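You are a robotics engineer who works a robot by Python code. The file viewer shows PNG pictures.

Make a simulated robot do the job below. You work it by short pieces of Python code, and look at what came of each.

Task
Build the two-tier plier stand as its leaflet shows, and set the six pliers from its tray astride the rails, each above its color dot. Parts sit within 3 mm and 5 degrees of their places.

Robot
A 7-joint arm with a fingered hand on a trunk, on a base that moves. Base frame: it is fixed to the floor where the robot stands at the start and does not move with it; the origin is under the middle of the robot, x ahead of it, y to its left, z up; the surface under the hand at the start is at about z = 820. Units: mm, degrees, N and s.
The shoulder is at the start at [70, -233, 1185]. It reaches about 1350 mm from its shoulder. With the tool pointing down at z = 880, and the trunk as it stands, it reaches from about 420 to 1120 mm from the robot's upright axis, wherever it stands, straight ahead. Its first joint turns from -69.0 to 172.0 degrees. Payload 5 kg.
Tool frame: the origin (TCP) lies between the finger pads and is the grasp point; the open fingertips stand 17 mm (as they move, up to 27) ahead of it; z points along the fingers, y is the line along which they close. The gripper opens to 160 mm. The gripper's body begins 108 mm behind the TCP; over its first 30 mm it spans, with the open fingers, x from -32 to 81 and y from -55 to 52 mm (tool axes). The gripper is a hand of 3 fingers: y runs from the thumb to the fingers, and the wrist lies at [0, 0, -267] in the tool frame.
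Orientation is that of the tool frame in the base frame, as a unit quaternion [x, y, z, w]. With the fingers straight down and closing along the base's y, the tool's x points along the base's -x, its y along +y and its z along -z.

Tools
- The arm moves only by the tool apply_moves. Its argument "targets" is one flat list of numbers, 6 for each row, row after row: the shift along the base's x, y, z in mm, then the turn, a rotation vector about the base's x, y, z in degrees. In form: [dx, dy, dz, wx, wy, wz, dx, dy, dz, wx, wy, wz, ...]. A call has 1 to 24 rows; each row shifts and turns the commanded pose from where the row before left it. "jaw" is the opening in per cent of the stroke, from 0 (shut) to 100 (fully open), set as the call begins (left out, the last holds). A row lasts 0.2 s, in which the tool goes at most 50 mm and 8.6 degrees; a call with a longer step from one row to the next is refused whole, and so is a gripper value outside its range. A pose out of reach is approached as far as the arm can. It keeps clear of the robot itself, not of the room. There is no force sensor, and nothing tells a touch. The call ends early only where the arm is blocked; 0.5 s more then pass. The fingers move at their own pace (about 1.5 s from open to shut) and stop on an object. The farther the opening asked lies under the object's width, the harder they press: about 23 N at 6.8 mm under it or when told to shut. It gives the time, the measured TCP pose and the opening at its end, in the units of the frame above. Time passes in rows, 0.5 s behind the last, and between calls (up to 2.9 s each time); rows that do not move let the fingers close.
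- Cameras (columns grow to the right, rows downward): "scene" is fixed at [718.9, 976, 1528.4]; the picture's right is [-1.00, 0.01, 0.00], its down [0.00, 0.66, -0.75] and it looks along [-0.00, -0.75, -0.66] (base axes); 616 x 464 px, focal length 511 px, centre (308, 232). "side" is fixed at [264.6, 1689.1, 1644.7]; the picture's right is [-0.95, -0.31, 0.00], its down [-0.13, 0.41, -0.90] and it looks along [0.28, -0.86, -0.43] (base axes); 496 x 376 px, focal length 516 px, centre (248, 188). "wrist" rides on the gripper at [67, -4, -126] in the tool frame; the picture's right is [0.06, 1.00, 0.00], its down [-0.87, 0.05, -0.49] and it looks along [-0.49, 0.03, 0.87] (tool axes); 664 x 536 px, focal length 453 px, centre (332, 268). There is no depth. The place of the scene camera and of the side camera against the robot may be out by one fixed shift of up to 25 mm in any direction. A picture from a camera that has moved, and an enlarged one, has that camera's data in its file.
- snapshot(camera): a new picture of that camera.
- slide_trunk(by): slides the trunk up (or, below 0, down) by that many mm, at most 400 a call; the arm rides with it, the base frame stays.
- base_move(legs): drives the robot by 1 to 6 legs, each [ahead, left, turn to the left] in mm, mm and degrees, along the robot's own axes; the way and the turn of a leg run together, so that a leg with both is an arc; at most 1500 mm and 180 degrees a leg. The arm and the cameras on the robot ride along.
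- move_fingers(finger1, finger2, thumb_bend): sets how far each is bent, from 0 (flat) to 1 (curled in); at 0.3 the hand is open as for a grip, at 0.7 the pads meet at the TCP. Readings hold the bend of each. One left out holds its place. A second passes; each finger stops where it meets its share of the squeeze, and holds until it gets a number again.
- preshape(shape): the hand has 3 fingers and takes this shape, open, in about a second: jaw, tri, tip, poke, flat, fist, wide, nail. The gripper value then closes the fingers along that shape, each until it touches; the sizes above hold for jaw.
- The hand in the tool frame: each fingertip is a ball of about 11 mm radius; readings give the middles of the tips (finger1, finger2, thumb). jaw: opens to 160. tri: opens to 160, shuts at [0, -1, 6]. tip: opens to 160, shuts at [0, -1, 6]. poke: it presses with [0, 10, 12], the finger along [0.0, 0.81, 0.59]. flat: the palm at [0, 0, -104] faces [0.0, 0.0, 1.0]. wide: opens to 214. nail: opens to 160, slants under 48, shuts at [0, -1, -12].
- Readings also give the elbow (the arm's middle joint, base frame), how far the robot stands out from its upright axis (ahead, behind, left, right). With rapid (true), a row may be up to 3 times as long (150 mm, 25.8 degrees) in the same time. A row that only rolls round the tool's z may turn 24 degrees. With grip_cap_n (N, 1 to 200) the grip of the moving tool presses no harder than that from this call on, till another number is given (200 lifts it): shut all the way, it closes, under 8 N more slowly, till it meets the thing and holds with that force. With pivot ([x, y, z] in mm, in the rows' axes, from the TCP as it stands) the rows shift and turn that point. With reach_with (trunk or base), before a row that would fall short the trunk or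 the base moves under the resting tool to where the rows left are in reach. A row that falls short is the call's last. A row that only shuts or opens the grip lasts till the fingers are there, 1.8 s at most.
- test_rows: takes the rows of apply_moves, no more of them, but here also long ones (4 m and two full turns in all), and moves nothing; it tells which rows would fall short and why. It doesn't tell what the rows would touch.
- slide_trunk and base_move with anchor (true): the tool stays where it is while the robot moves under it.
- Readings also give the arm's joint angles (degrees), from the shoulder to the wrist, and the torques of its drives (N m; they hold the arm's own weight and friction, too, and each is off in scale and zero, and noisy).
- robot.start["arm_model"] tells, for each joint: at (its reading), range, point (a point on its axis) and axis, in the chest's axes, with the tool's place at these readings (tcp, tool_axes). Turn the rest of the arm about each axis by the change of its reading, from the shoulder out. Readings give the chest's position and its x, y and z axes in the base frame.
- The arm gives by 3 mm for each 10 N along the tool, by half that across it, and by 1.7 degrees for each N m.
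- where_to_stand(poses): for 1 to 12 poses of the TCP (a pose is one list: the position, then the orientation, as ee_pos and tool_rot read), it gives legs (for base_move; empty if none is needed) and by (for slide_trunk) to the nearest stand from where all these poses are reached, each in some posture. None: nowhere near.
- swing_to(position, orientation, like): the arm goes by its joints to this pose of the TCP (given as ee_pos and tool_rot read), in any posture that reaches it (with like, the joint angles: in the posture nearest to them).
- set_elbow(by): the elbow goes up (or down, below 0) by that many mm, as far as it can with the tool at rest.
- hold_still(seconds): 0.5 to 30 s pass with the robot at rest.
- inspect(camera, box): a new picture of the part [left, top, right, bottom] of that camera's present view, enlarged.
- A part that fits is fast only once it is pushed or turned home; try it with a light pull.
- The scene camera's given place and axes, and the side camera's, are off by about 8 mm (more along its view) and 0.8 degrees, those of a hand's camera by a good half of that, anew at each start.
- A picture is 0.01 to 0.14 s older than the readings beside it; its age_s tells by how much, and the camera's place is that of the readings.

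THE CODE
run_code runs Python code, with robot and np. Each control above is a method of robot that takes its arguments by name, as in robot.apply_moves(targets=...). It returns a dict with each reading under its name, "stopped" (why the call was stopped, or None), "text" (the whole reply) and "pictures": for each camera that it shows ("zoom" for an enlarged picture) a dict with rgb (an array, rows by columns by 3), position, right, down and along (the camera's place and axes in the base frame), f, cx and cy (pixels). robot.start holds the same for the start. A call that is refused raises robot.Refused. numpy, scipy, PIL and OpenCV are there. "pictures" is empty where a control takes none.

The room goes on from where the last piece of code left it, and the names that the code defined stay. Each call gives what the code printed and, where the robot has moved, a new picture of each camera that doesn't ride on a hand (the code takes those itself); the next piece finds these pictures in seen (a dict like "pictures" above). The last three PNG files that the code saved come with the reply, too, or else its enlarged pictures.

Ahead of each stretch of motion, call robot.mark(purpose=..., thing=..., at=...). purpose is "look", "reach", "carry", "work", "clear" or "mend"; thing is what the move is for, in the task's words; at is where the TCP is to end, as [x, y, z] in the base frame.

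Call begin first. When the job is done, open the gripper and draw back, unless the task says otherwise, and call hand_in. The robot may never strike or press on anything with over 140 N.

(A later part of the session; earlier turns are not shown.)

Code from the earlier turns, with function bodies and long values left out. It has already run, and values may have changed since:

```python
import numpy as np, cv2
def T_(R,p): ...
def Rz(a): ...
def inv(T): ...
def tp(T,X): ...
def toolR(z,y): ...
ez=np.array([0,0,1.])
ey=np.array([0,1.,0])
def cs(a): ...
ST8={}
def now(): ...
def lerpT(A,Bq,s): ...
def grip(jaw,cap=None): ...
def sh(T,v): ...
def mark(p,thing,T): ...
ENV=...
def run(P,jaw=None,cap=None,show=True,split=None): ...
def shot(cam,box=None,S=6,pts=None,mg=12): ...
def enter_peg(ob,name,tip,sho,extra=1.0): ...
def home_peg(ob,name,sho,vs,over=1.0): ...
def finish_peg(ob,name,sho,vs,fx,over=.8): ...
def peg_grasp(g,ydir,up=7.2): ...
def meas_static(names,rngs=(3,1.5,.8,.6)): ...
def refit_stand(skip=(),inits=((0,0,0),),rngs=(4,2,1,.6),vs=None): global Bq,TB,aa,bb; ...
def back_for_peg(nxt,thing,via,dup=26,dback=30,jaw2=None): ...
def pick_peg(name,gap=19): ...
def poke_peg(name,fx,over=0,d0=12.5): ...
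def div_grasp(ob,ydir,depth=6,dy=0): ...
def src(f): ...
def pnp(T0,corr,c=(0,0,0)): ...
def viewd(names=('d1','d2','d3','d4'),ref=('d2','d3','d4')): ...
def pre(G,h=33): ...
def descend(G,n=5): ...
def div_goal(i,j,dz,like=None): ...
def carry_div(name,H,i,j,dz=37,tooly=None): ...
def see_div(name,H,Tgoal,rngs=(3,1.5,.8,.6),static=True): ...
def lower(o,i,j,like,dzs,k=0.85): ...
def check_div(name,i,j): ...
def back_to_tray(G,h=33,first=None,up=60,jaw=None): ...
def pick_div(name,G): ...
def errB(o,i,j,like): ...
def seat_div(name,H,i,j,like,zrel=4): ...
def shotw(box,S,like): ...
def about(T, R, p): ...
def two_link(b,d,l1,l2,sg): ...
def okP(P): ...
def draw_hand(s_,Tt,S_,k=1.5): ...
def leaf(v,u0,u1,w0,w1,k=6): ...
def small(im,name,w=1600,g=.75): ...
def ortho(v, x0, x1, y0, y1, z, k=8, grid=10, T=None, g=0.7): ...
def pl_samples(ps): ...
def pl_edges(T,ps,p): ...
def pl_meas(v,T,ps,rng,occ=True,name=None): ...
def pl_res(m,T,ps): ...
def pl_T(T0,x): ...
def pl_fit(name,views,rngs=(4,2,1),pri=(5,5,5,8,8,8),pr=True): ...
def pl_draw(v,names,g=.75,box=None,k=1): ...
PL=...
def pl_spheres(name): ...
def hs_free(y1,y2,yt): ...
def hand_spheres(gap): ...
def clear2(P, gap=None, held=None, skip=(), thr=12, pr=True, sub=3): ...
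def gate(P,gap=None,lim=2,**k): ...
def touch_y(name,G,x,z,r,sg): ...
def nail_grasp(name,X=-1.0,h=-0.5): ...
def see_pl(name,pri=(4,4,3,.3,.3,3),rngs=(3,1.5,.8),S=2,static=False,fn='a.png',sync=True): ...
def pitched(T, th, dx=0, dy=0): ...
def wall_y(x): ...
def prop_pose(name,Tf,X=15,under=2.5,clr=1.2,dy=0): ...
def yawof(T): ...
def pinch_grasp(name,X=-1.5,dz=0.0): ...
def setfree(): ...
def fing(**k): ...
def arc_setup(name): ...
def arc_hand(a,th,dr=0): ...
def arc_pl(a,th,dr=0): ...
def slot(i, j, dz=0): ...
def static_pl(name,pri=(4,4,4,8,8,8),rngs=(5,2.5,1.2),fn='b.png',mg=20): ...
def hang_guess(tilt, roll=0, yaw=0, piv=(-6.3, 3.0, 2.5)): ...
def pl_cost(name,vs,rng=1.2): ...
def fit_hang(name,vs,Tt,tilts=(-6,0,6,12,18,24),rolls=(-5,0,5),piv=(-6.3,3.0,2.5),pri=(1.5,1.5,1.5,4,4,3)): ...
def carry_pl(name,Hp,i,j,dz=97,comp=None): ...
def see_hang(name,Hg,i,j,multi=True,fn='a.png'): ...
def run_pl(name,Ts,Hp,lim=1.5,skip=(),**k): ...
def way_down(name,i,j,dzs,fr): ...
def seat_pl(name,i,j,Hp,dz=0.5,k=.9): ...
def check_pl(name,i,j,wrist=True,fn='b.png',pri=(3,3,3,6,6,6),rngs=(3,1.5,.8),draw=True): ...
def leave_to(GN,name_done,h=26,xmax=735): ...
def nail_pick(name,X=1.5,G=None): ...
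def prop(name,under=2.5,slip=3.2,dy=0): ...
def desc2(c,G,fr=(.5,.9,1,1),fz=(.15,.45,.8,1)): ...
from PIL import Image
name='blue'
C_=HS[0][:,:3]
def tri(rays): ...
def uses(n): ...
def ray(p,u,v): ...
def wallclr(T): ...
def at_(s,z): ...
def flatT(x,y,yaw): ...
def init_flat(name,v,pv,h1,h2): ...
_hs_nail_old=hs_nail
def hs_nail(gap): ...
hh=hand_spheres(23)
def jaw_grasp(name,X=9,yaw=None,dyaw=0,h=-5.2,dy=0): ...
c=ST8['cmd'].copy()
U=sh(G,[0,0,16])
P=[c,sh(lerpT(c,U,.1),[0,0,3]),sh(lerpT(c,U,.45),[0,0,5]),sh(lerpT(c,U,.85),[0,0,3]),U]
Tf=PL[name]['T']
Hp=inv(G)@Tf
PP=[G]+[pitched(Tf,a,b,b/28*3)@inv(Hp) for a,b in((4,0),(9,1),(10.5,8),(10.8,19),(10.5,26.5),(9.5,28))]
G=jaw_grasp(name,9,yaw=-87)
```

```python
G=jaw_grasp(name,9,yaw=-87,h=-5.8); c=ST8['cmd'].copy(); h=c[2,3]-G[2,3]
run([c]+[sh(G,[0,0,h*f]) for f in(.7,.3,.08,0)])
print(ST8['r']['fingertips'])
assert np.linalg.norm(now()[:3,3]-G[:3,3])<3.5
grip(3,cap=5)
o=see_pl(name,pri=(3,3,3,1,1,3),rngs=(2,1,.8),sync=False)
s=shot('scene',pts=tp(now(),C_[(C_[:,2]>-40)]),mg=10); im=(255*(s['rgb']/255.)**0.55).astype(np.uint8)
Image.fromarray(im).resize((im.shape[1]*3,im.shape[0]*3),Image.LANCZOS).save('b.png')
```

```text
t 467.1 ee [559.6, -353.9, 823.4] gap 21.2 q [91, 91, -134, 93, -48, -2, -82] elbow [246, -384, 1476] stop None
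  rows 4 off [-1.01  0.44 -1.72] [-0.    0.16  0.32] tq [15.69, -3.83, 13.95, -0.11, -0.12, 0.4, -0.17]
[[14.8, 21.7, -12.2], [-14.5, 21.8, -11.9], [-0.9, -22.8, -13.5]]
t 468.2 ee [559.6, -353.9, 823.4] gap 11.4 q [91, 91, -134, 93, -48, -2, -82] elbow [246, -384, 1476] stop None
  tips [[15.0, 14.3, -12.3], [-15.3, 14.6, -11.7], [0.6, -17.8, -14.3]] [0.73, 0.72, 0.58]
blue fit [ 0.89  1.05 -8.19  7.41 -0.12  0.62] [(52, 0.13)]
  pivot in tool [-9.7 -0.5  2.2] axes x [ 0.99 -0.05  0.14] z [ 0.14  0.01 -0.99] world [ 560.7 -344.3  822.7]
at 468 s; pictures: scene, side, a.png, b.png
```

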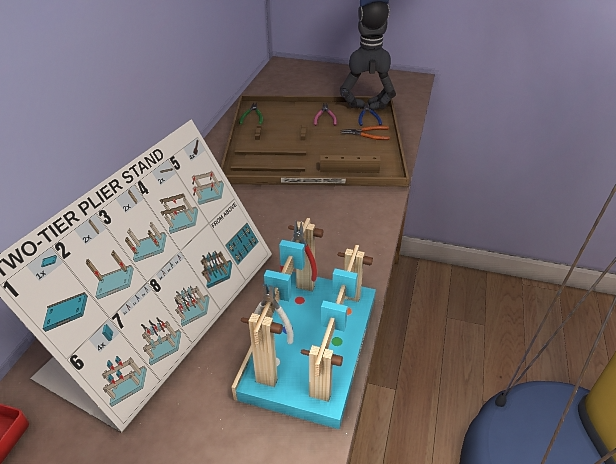

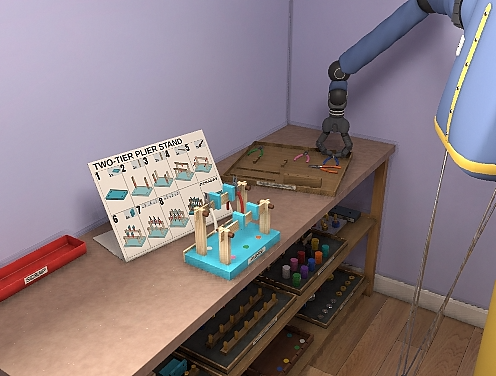

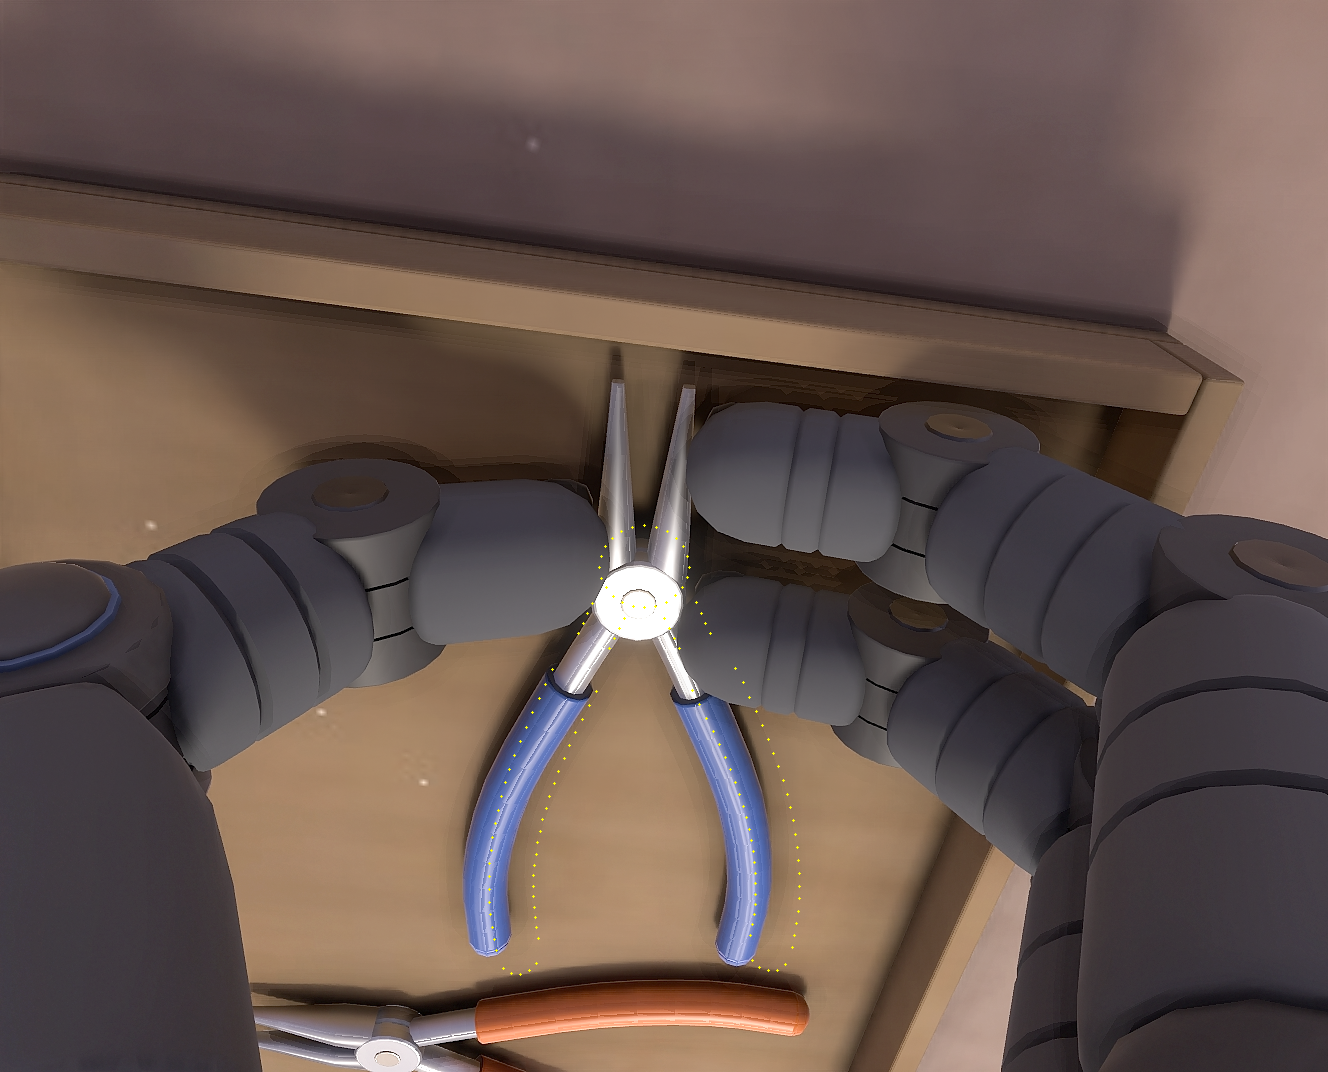

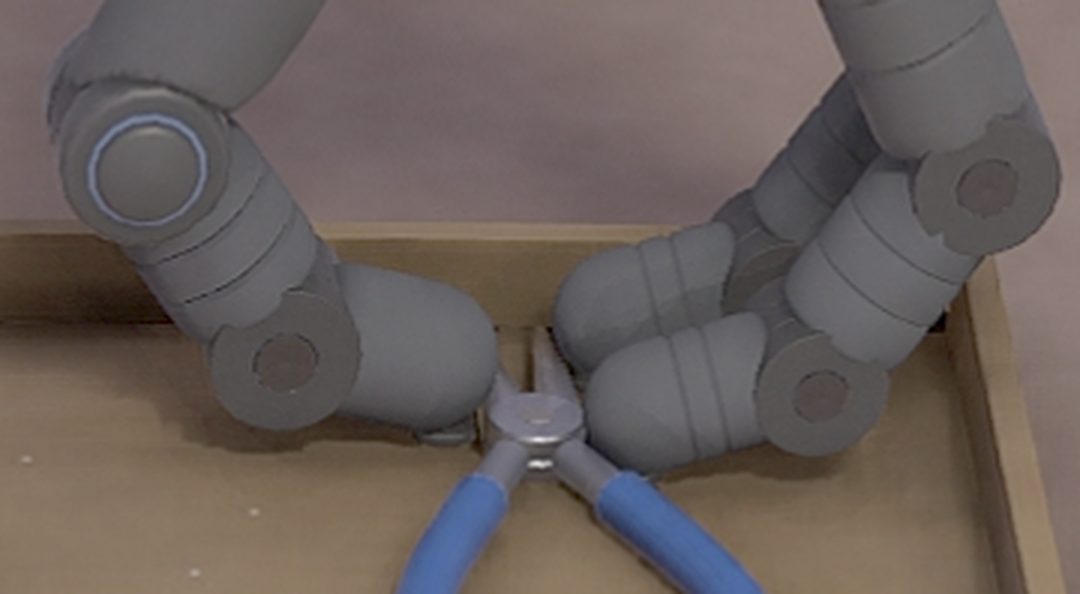

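```python
v=shot('wrist',S=2)
init_flat(name,v,(638,604),(490,945),(737,953))
Hn,_=see_pl(name,pri=(3,3,3,1,1,3),rngs=(2,1,.8),sync=True)
Tf=PL[name]['T'].copy(); print(Tf.round(2), yawof(Tf),'to wall',Tf[1,3]-wall_y(Tf[0,3])); print(ST8['cmd'].round(2))
```

```text
init [ 561.5 -342.9  834.6] -87.7
blue fit [-0.14 -0.28 -0.69  0.46  0.08 -0.25] [(108, 0.0)]
  pivot in tool [-10.7  -1.3  -5.3] axes x [1.   0.02 0.01] z [ 0.01 -0.   -1.  ] world [ 561.3 -343.2  830.2]
[[   0.04    1.      0.    561.34]
 [  -1.      0.04   -0.01 -343.22]
 [  -0.01   -0.      1.    830.21]
 [   0.      0.      0.      1.  ]] -87.98649930993845 to wall 43.53424946336406
[[   0.05   -1.     -0.    560.65]
 [  -1.     -0.05   -0.   -354.01]
 [   0.      0.     -1.    824.95]
 [   0.      0.      0.      1.  ]]
at 468 s; pictures: a.png
```

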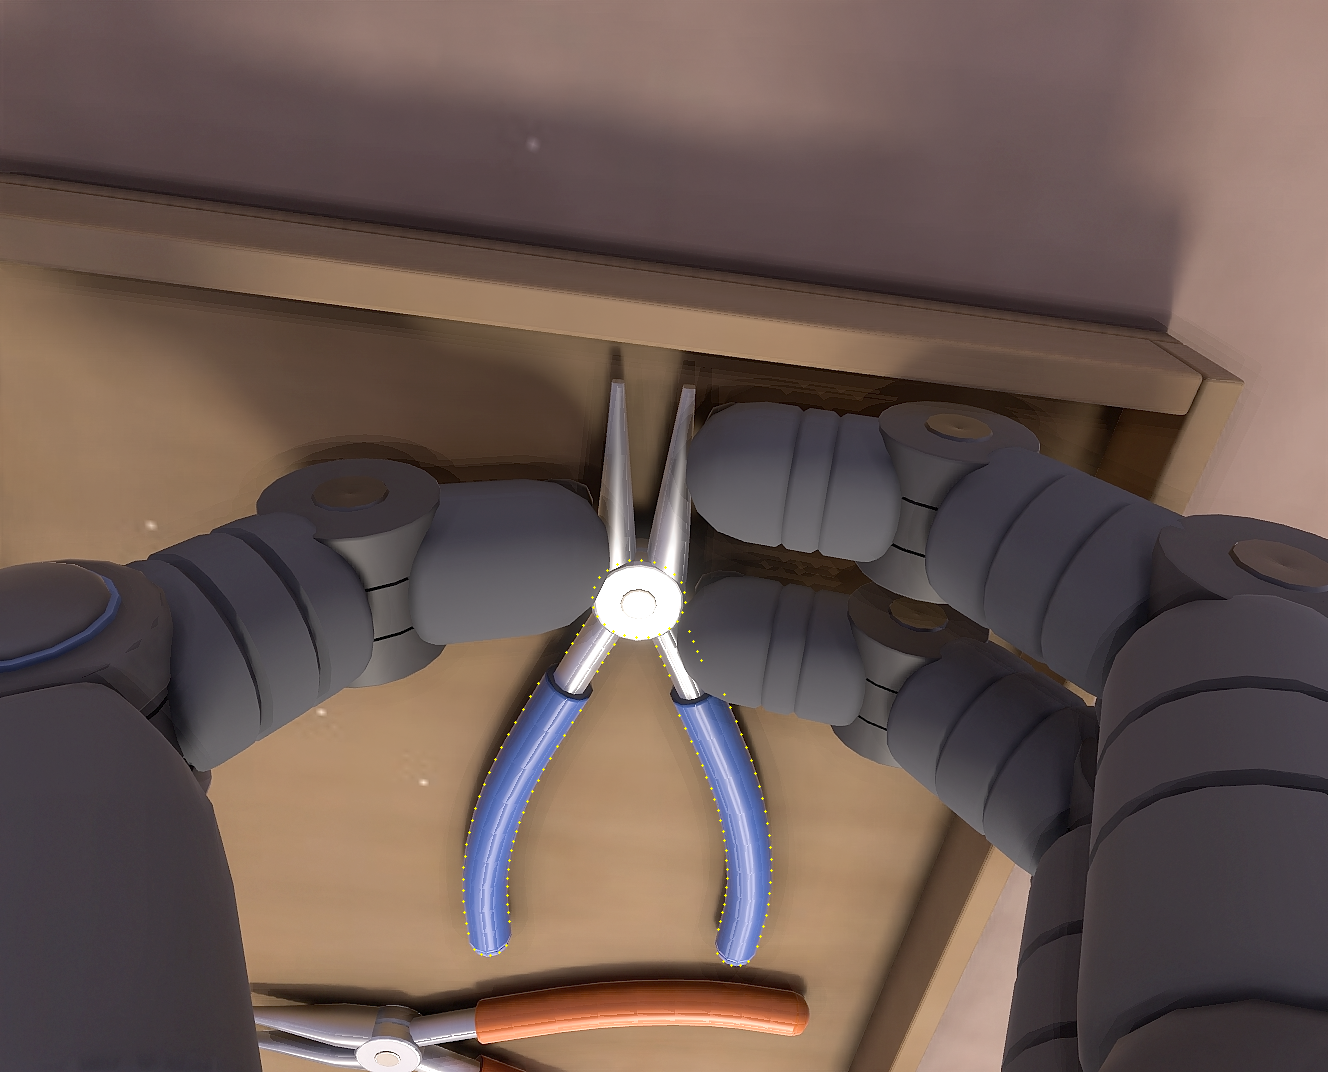

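```python
def prop2(name,Hn,dy=0,X=15,th=10.3,thend=9.5):
    T0=PL[name]['T']; Tf=flatT(T0[0,3],T0[1,3],yawof(T0))
    c=ST8['cmd'].copy(); Hp=inv(sh(c,[0,0,830.9-T0[2,3]]))@Tf
    d=Tf[1,3]-wall_y(Tf[0,3]); dx=(d-X+1.3)/abs(np.sin(np.radians(yawof(Tf))))
    PP=[c]+[pitched(Tf,a,b*dx,b*dy)@inv(Hp) for a,b in((4.5,0),(9.3,.04),(th+.3,.3),(th+.6,.7),(th+.2,.95),(thend,1))]
    gate(PP,11,lim=-1.6,skip=(name,),sub=6)
    mark('carry',name+' pliers',PP[-1]); run(PP)
    print(ST8['r']['fingertips'])
    PL[name]['T']=PP[-1]@sh(Hp,[0,0,1.2])
    o=see_pl(name,sync=False,pri=(4,4,4,5,5,3),rngs=(4,2,1))
    T=PL[name]['T']; print('  pivot to wall',(T[1,3]-wall_y(T[0,3])).round(1)); return o[0]
Hn=prop2(name,Hn,dy=3)
```

```text
clear 6 {'table': (2.9, 0.0, [-18, 10, -1]), 'tray': (-1.2, 0.0, [-18, 10, -1]), 'fwall': (2.4, 6.0, [3, -10, -2])}
every row is in reach
t 469.8 ee [563.9, -382.8, 843.0] gap 5.0 q [91, 91, -131, 95, -52, -13, -80] elbow [244, -382, 1477] stop None
  rows 6 off [-0.78  0.44  0.85] [-0.16  0.3  -0.15] tq [14.02, -2.82, 14.1, -0.62, 0.05, 0.31, -0.28]
[[15.2, 13.3, -12.2], [-15.5, 13.1, -10.7], [0.2, -14.6, -13.5]]
blue fit [ -1.36   7.43 -14.73   5.49  -3.8    0.27] [(58, 0.33)]
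  pivot in tool [-20.7  -0.4   9.1] axes x [1.   0.02 0.09] z [ 0.09  0.07 -0.99] world [ 564.  -364.5  829.6]
  pivot to wall 22.3
at 470 s; pictures: scene, side, a.png
```

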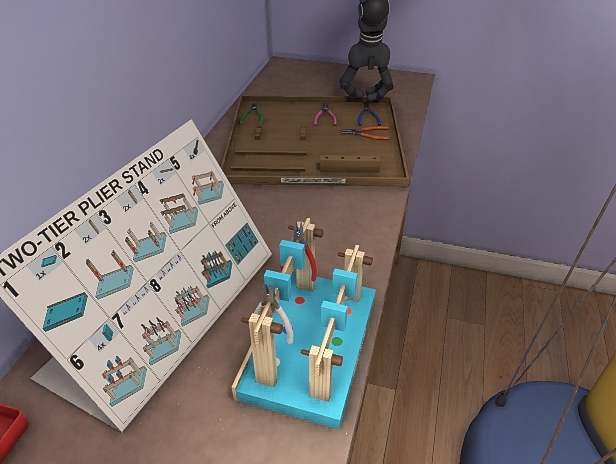

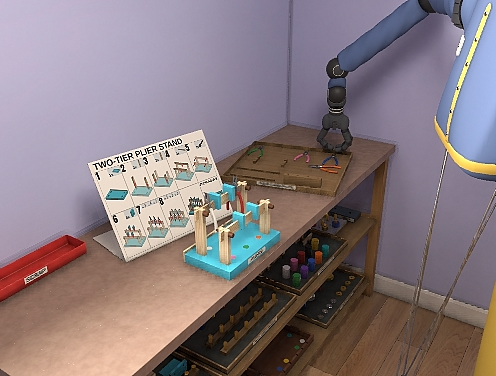

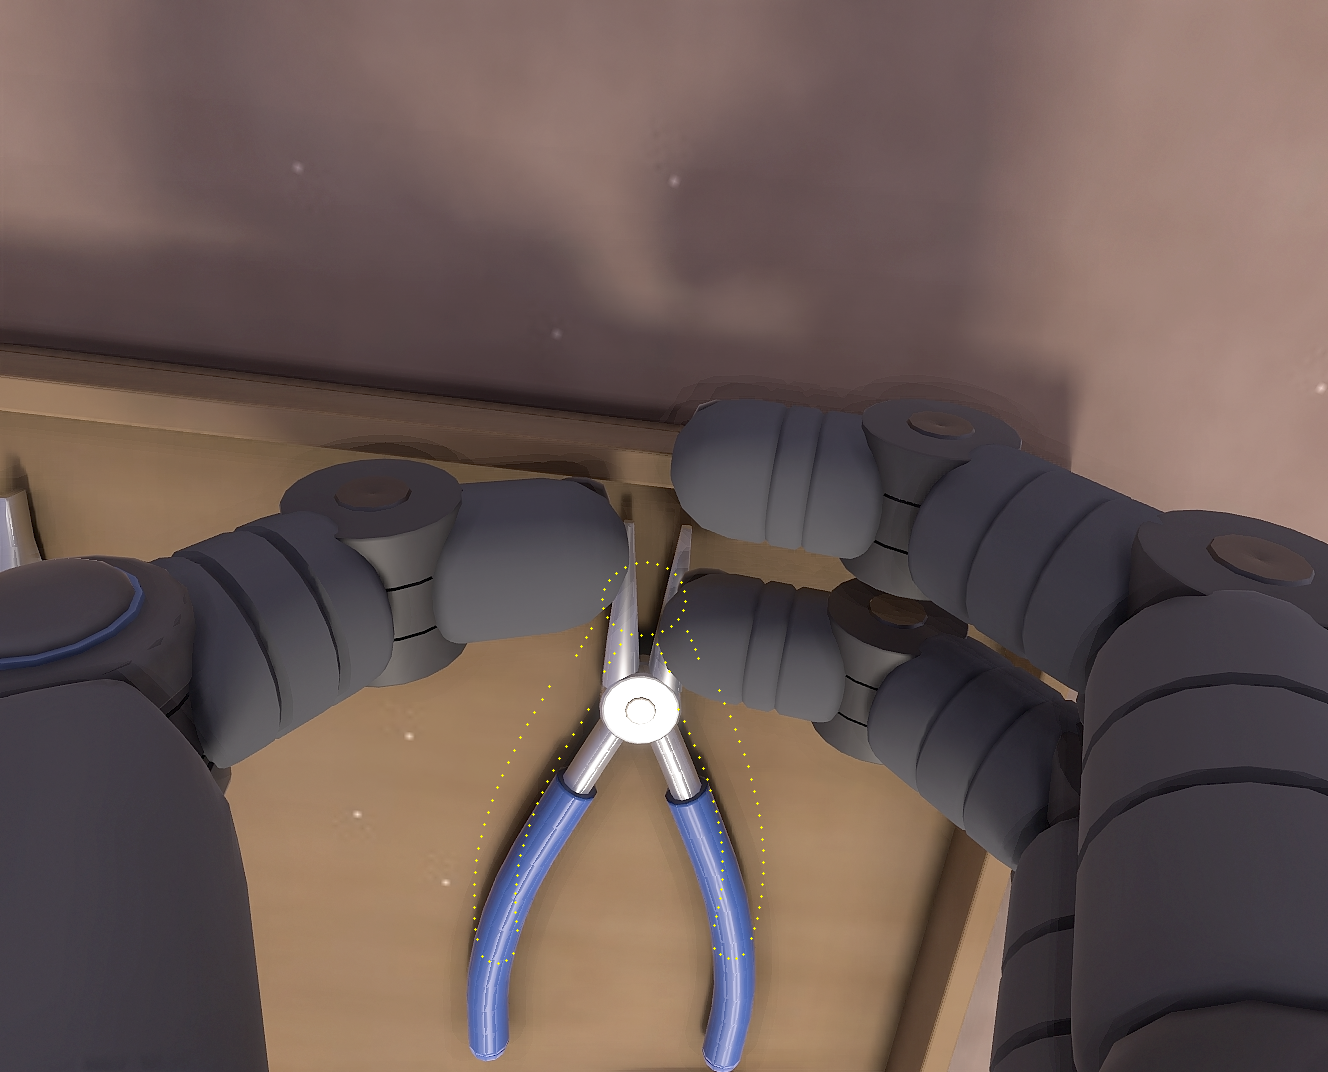

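```python
v=shot('wrist',S=2)
init_flat(name,v,(640,710),(489,1048),(722,1062))
o=see_pl(name,pri=(3,3,3,1,1,3),rngs=(2,1,.8))
Tf=PL[name]['T'].copy(); print(Tf.round(2), yawof(Tf),'to wall',Tf[1,3]-wall_y(Tf[0,3]))
G=jaw_grasp(name,2,dyaw=9,h=-1.9); G=T_(G[:3,:3],G[:3,3]); print(G.round(2))
c=ST8['cmd'].copy(); U=G.copy(); U[2,3]=839
P=[c,sh(lerpT(c,U,.12),[0,0,2.5]),sh(lerpT(c,U,.45),[0,0,5]),sh(lerpT(c,U,.85),[0,0,4]),U]
gate(P,22,lim=1)
clear2([U,G],22,thr=8); print(wallclr(G))
```

```text
init [ 562.3 -342.3  834.6] -89.1
blue fit [-0.11 -0.25 -0.33  0.42 -0.2  -0.23] [(110, 0.0)]
  pivot in tool [-42.3   0.2   4.5] axes x [0.98 0.04 0.17] z [ 0.17  0.01 -0.98] world [ 562.2 -342.5  830.6]
[[   0.01    1.     -0.    562.22]
 [  -1.      0.01   -0.01 -342.54]
 [  -0.01    0.      1.    830.57]
 [   0.      0.      0.      1.  ]] -89.37226774982936 to wall 44.23287600589157
[[   0.17   -0.99    0.    562.25]
 [  -0.99   -0.17    0.   -344.54]
 [   0.      0.     -1.    828.67]
 [   0.      0.      0.      1.  ]]
clear 4 {'blue': (8.3, 4.0, [-18, 15, -1]), 'tray': (2.5, 0.0, [3, -16, -2]), 'fwall': (2.5, 0.0, [3, -16, -2])}
every row is in reach
clear 1 {'blue': (4.1, 1.0, [18, 15, -1]), 'tray': (2.6, 1.0, [-18, 15, -1]), 'table': (6.7, 1.0, [-18, 15, -1]), 'fwall': (7.6, 1.0, [24, 53, -15])}
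8.720664233494265
at 470 s; pictures: scene, side, a.png
```

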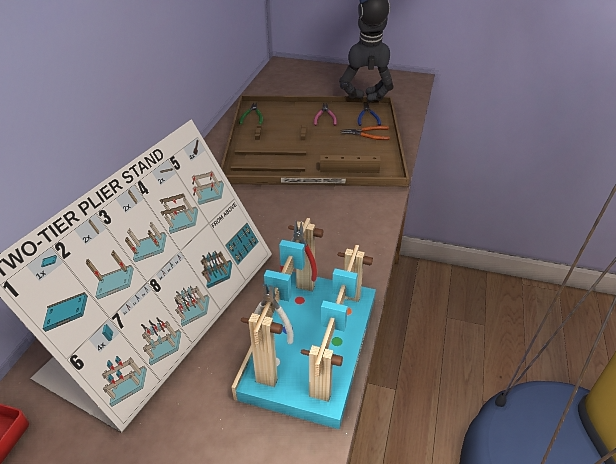

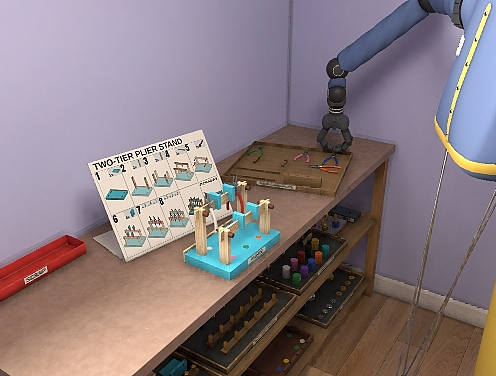

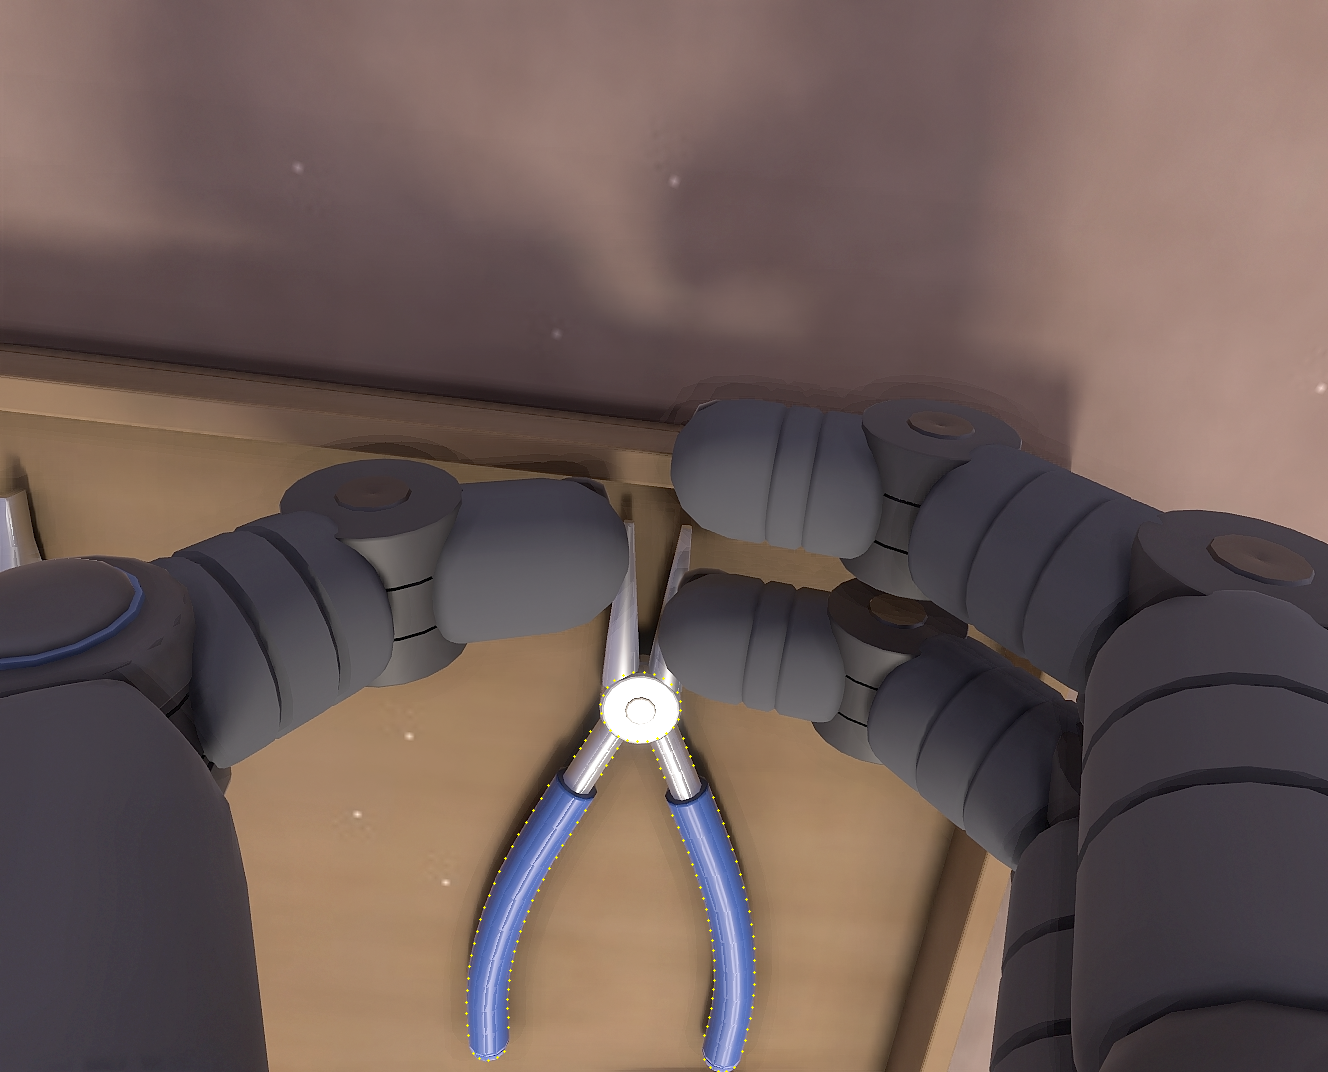

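```python
G=jaw_grasp(name,7,dyaw=5,h=-1.6)
c=ST8['cmd'].copy(); U=G.copy(); U[2,3]=839
P=[c,sh(lerpT(c,U,.12),[0,0,2.5]),sh(lerpT(c,U,.45),[0,0,5]),sh(lerpT(c,U,.85),[0,0,4]),sh(U,[0,0,1]),sh(G,[0,0,6]),sh(G,[0,0,2]),G]
gate(P,22,lim=1); print(wallclr(G))
mark('mend','blue pliers',G)
run(P,jaw=14,cap=20)
print(ST8['r']['fingertips'])
o=see_pl(name,pri=(3,3,3,.3,.3,3),rngs=(2,1,.8))
G2=jaw_grasp(name,7,dyaw=5,h=-1.5); print((G2[:3,3]-ST8['cmd'][:3,3]).round(2))
```

```text
clear 7 {'blue': (5.4, 7.0, [-18, 15, -1]), 'tray': (2.5, 0.0, [3, -16, -2]), 'fwall': (2.5, 0.0, [3, -16, -2]), 'table': (7.0, 7.0, [-18, 15, -1])}
every row is in reach
9.926644858869292
t 471.6 ee [559.8, -347.9, 829.1] gap 20.9 q [89, 91, -130, 94, -49, -3, -84] elbow [242, -383, 1479] stop None
  rows 7 off [-2.5   1.64  0.13] [-0.01  0.16 -0.11] tq [14.95, -1.52, 16.34, -1.84, 0.01, 0.6, -0.31]
[[15.4, 21.5, -12.3], [-14.8, 22.0, -10.8], [0.0, -22.8, -13.3]]
blue fit [ 0.79 -0.37 -0.78  0.05  0.17 -0.1 ] [(112, 0.01)]
  pivot in tool [-6.5 -1.1 -0.4] axes x [1.   0.09 0.01] z [ 0.01  0.   -1.  ] world [ 563.  -342.9  829.8]
[ 0.53 -0.45 -1.06]
at 472 s; pictures: scene, side, a.png
```

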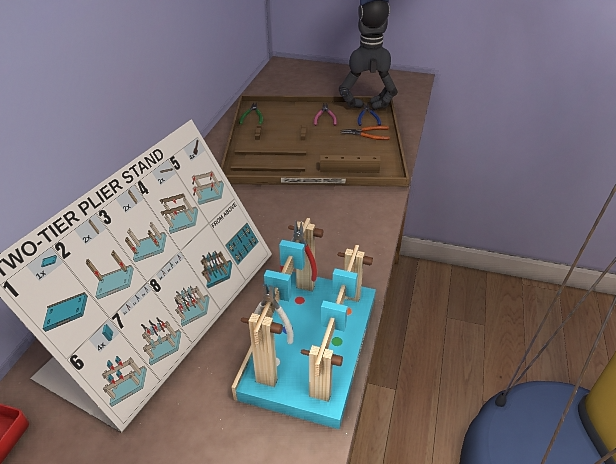

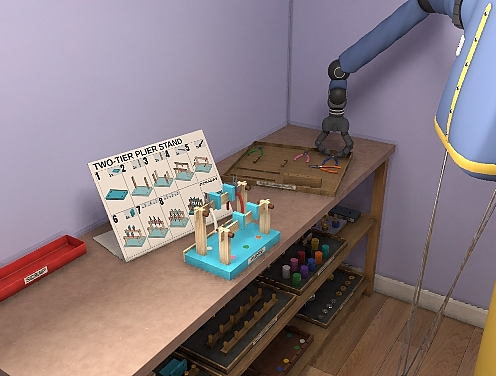

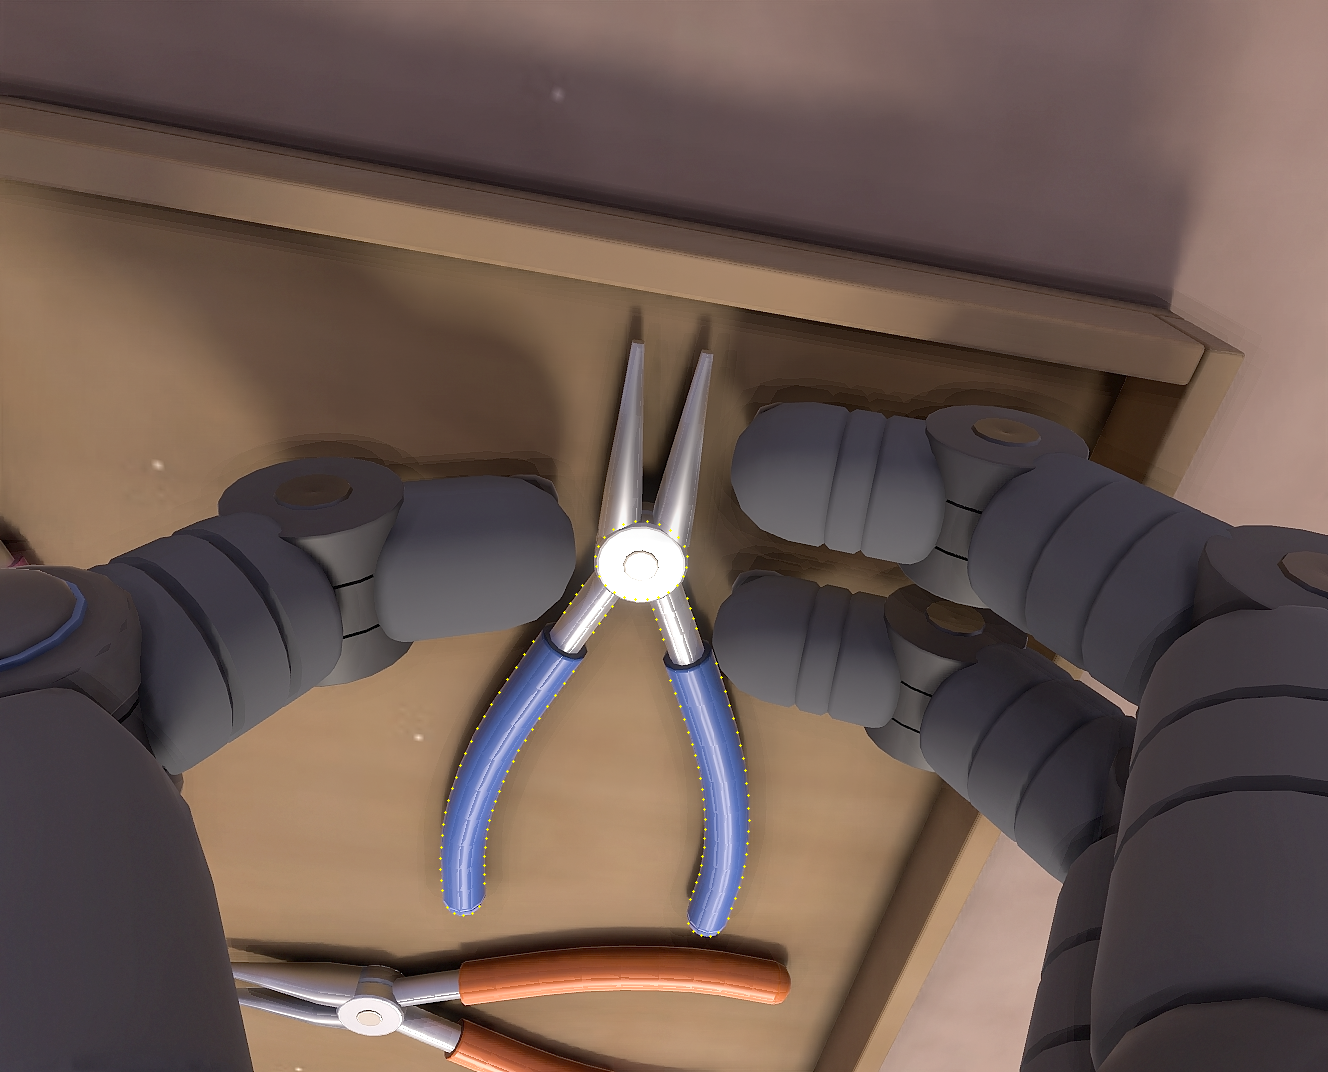

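```python
c=ST8['cmd'].copy(); G=sh(c,[.5,-.4,-1.2])
run([c,G,G,G,G],jaw=0,cap=6)
print(ST8['r']['fingertips'])
Hn,_=see_pl(name,pri=(3,3,3,.5,.5,3),rngs=(3,2,1,.8),sync=True)
s=shot('scene',pts=tp(now(),C_[(C_[:,2]>-40)]),mg=10); im=(255*(s['rgb']/255.)**0.55).astype(np.uint8)
Image.fromarray(im).resize((im.shape[1]*3,im.shape[0]*3),Image.LANCZOS).save('b.png')
s=shot('side',pts=tp(now(),C_[(C_[:,2]>-40)]),mg=10); im=(255*(s['rgb']/255.)**0.55).astype(np.uint8)
Image.fromarray(im).resize((im.shape[1]*4,im.shape[0]*4),Image.LANCZOS).save('c.png')
```

```text
t 472.8 ee [561.9, -350.3, 827.8] gap 8.7 q [89, 91, -131, 93, -48, -3, -84] elbow [247, -382, 1478] stop None
  rows 4 off [-1.14 -0.44 -0.36] [-0.    0.15 -0.07] tq [13.08, -0.6, 14.19, -1.75, -0.05, 0.43, -0.54]
[[16.1, 13.3, -12.1], [-15.1, 13.7, -10.4], [0.3, -16.7, -12.9]]
blue fit [0.75 2.44 0.31 0.02 0.11 0.46] [(103, 0.01)]
  pivot in tool [-9.4 -2.  -2.1] axes x [1.   0.08 0.01] z [ 0.01 -0.   -1.  ] world [ 563.8 -340.5  830.1]
at 473 s; pictures: scene, side, a.png, b.png, c.png
```

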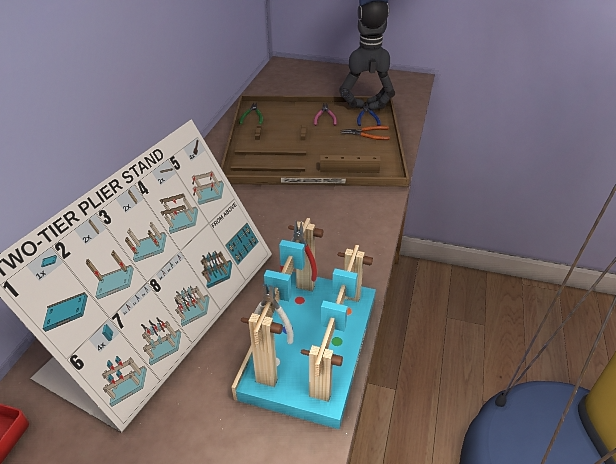

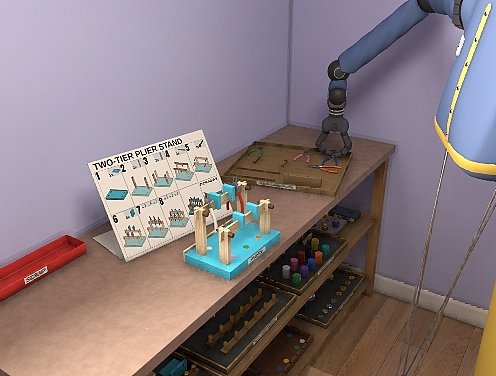

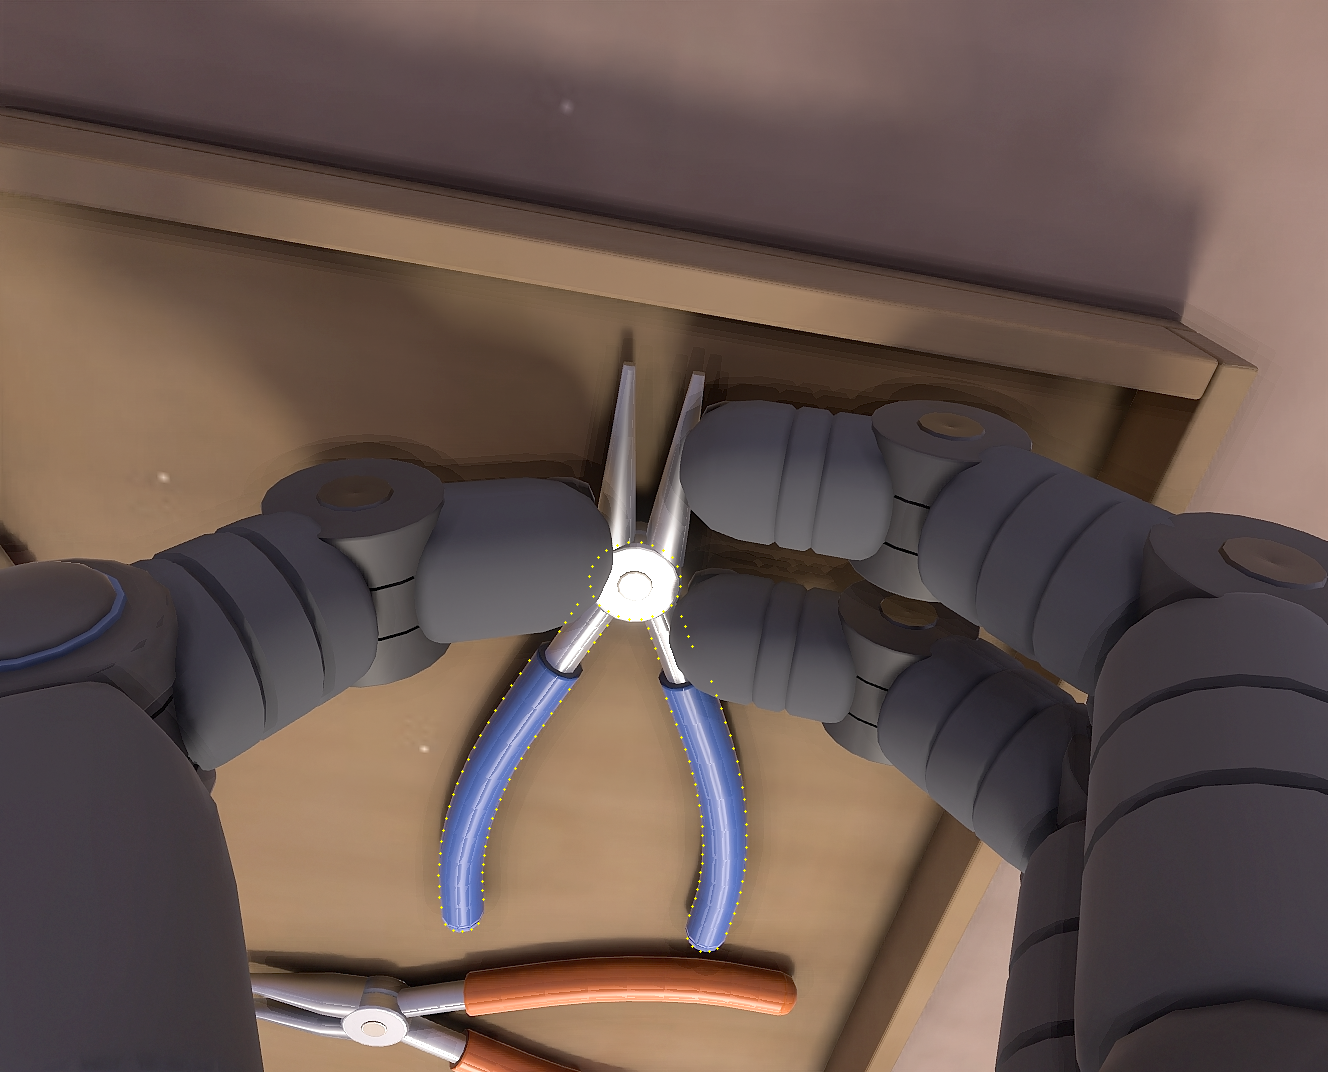

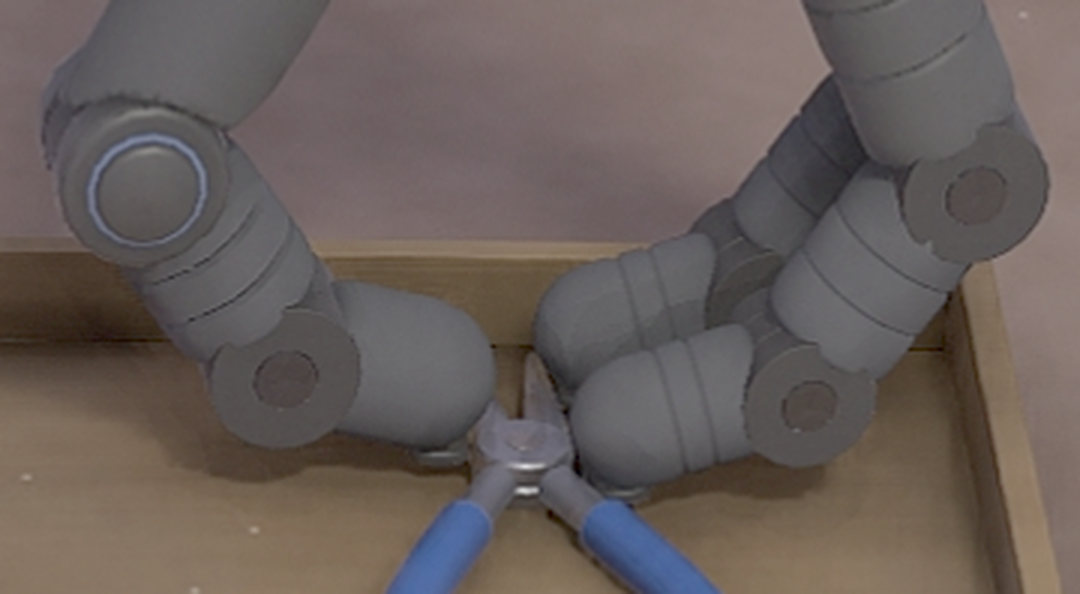

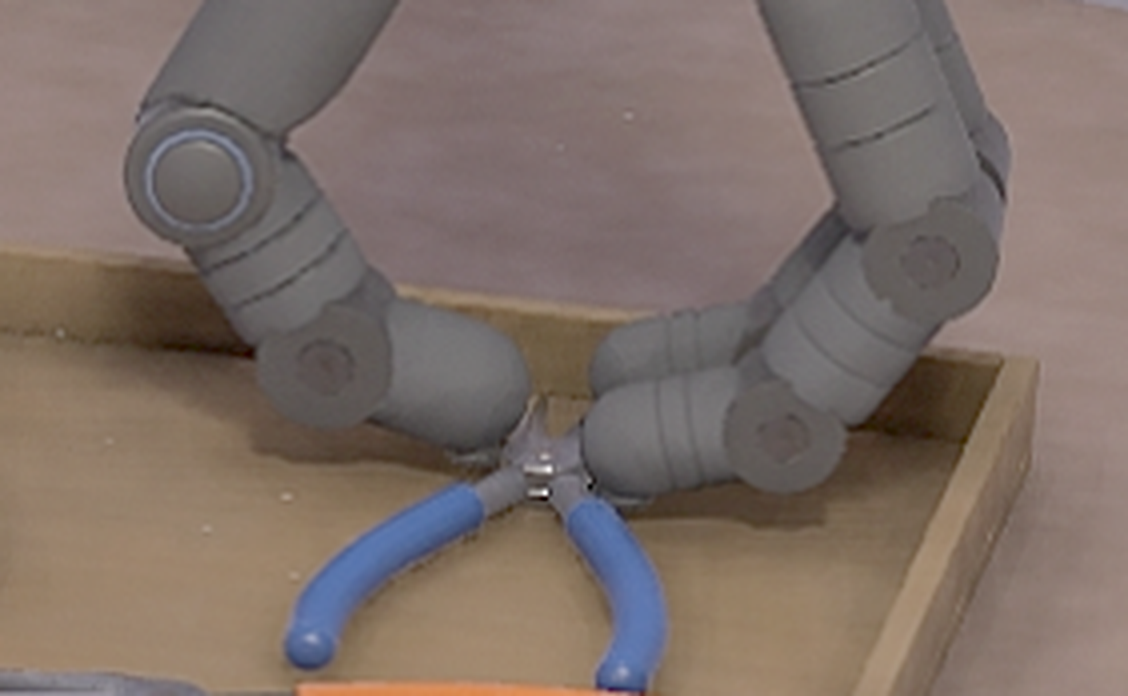

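```python
T0=PL[name]['T']; Tf=flatT(T0[0,3],T0[1,3],yawof(T0))
c=ST8['cmd'].copy(); Hp=inv(sh(c,[0,0,830.9-T0[2,3]]))@Tf
d=Tf[1,3]-wall_y(Tf[0,3]); dx=(d-15+1.3); print(dx)
PP=[c]+[pitched(Tf,a,b*dx,0)@inv(Hp) for a,b in((1,0),(2.5,0),(6,0.02),(9.5,.1))]
gate(PP,9,lim=-1.6,skip=(name,),sub=6)
mark('carry','blue pliers',pitched(Tf,9.3,dx,0)@inv(Hp)); run(PP)
print(ST8['r']['fingertips'])
if ST8['r']['finger_gap']>6:
    PL[name]['T']=PP[-1]@sh(Hp,[0,0,.5])
    Hn,_=see_pl(name,sync=False,pri=(4,4,4,5,5,3),rngs=(3,2,1))
```

```text
32.64065425719512
clear 4 {'table': (6.0, 0.0, [-18, 8, -1]), 'tray': (1.9, 0.0, [-18, 8, -1]), 'fwall': (6.3, 0.0, [24, 46, -15])}
every row is in reach
t 474.2 ee [561.3, -351.8, 845.3] gap 8.2 q [89, 91, -129, 98, -53, -15, -79] elbow [246, -387, 1483] stop None
  rows 4 off [-1.46  0.44  0.22] [-0.05  0.   -0.04] tq [16.06, -1.79, 12.54, -1.16, -0.16, 0.29, 0.06]
[[16.1, 13.3, -12.1], [-15.1, 13.7, -10.4], [0.3, -16.7, -12.9]]
blue fit [ 0.16 -0.04 -0.09  0.39  0.03 -0.02] [(103, 0.01)]
  pivot in tool [-9.4 -2.1 -1.5] axes x [1.   0.08 0.01] z [ 0.01  0.   -1.  ] world [ 564.  -342.6  845. ]
at 474 s; pictures: scene, side, a.png
```

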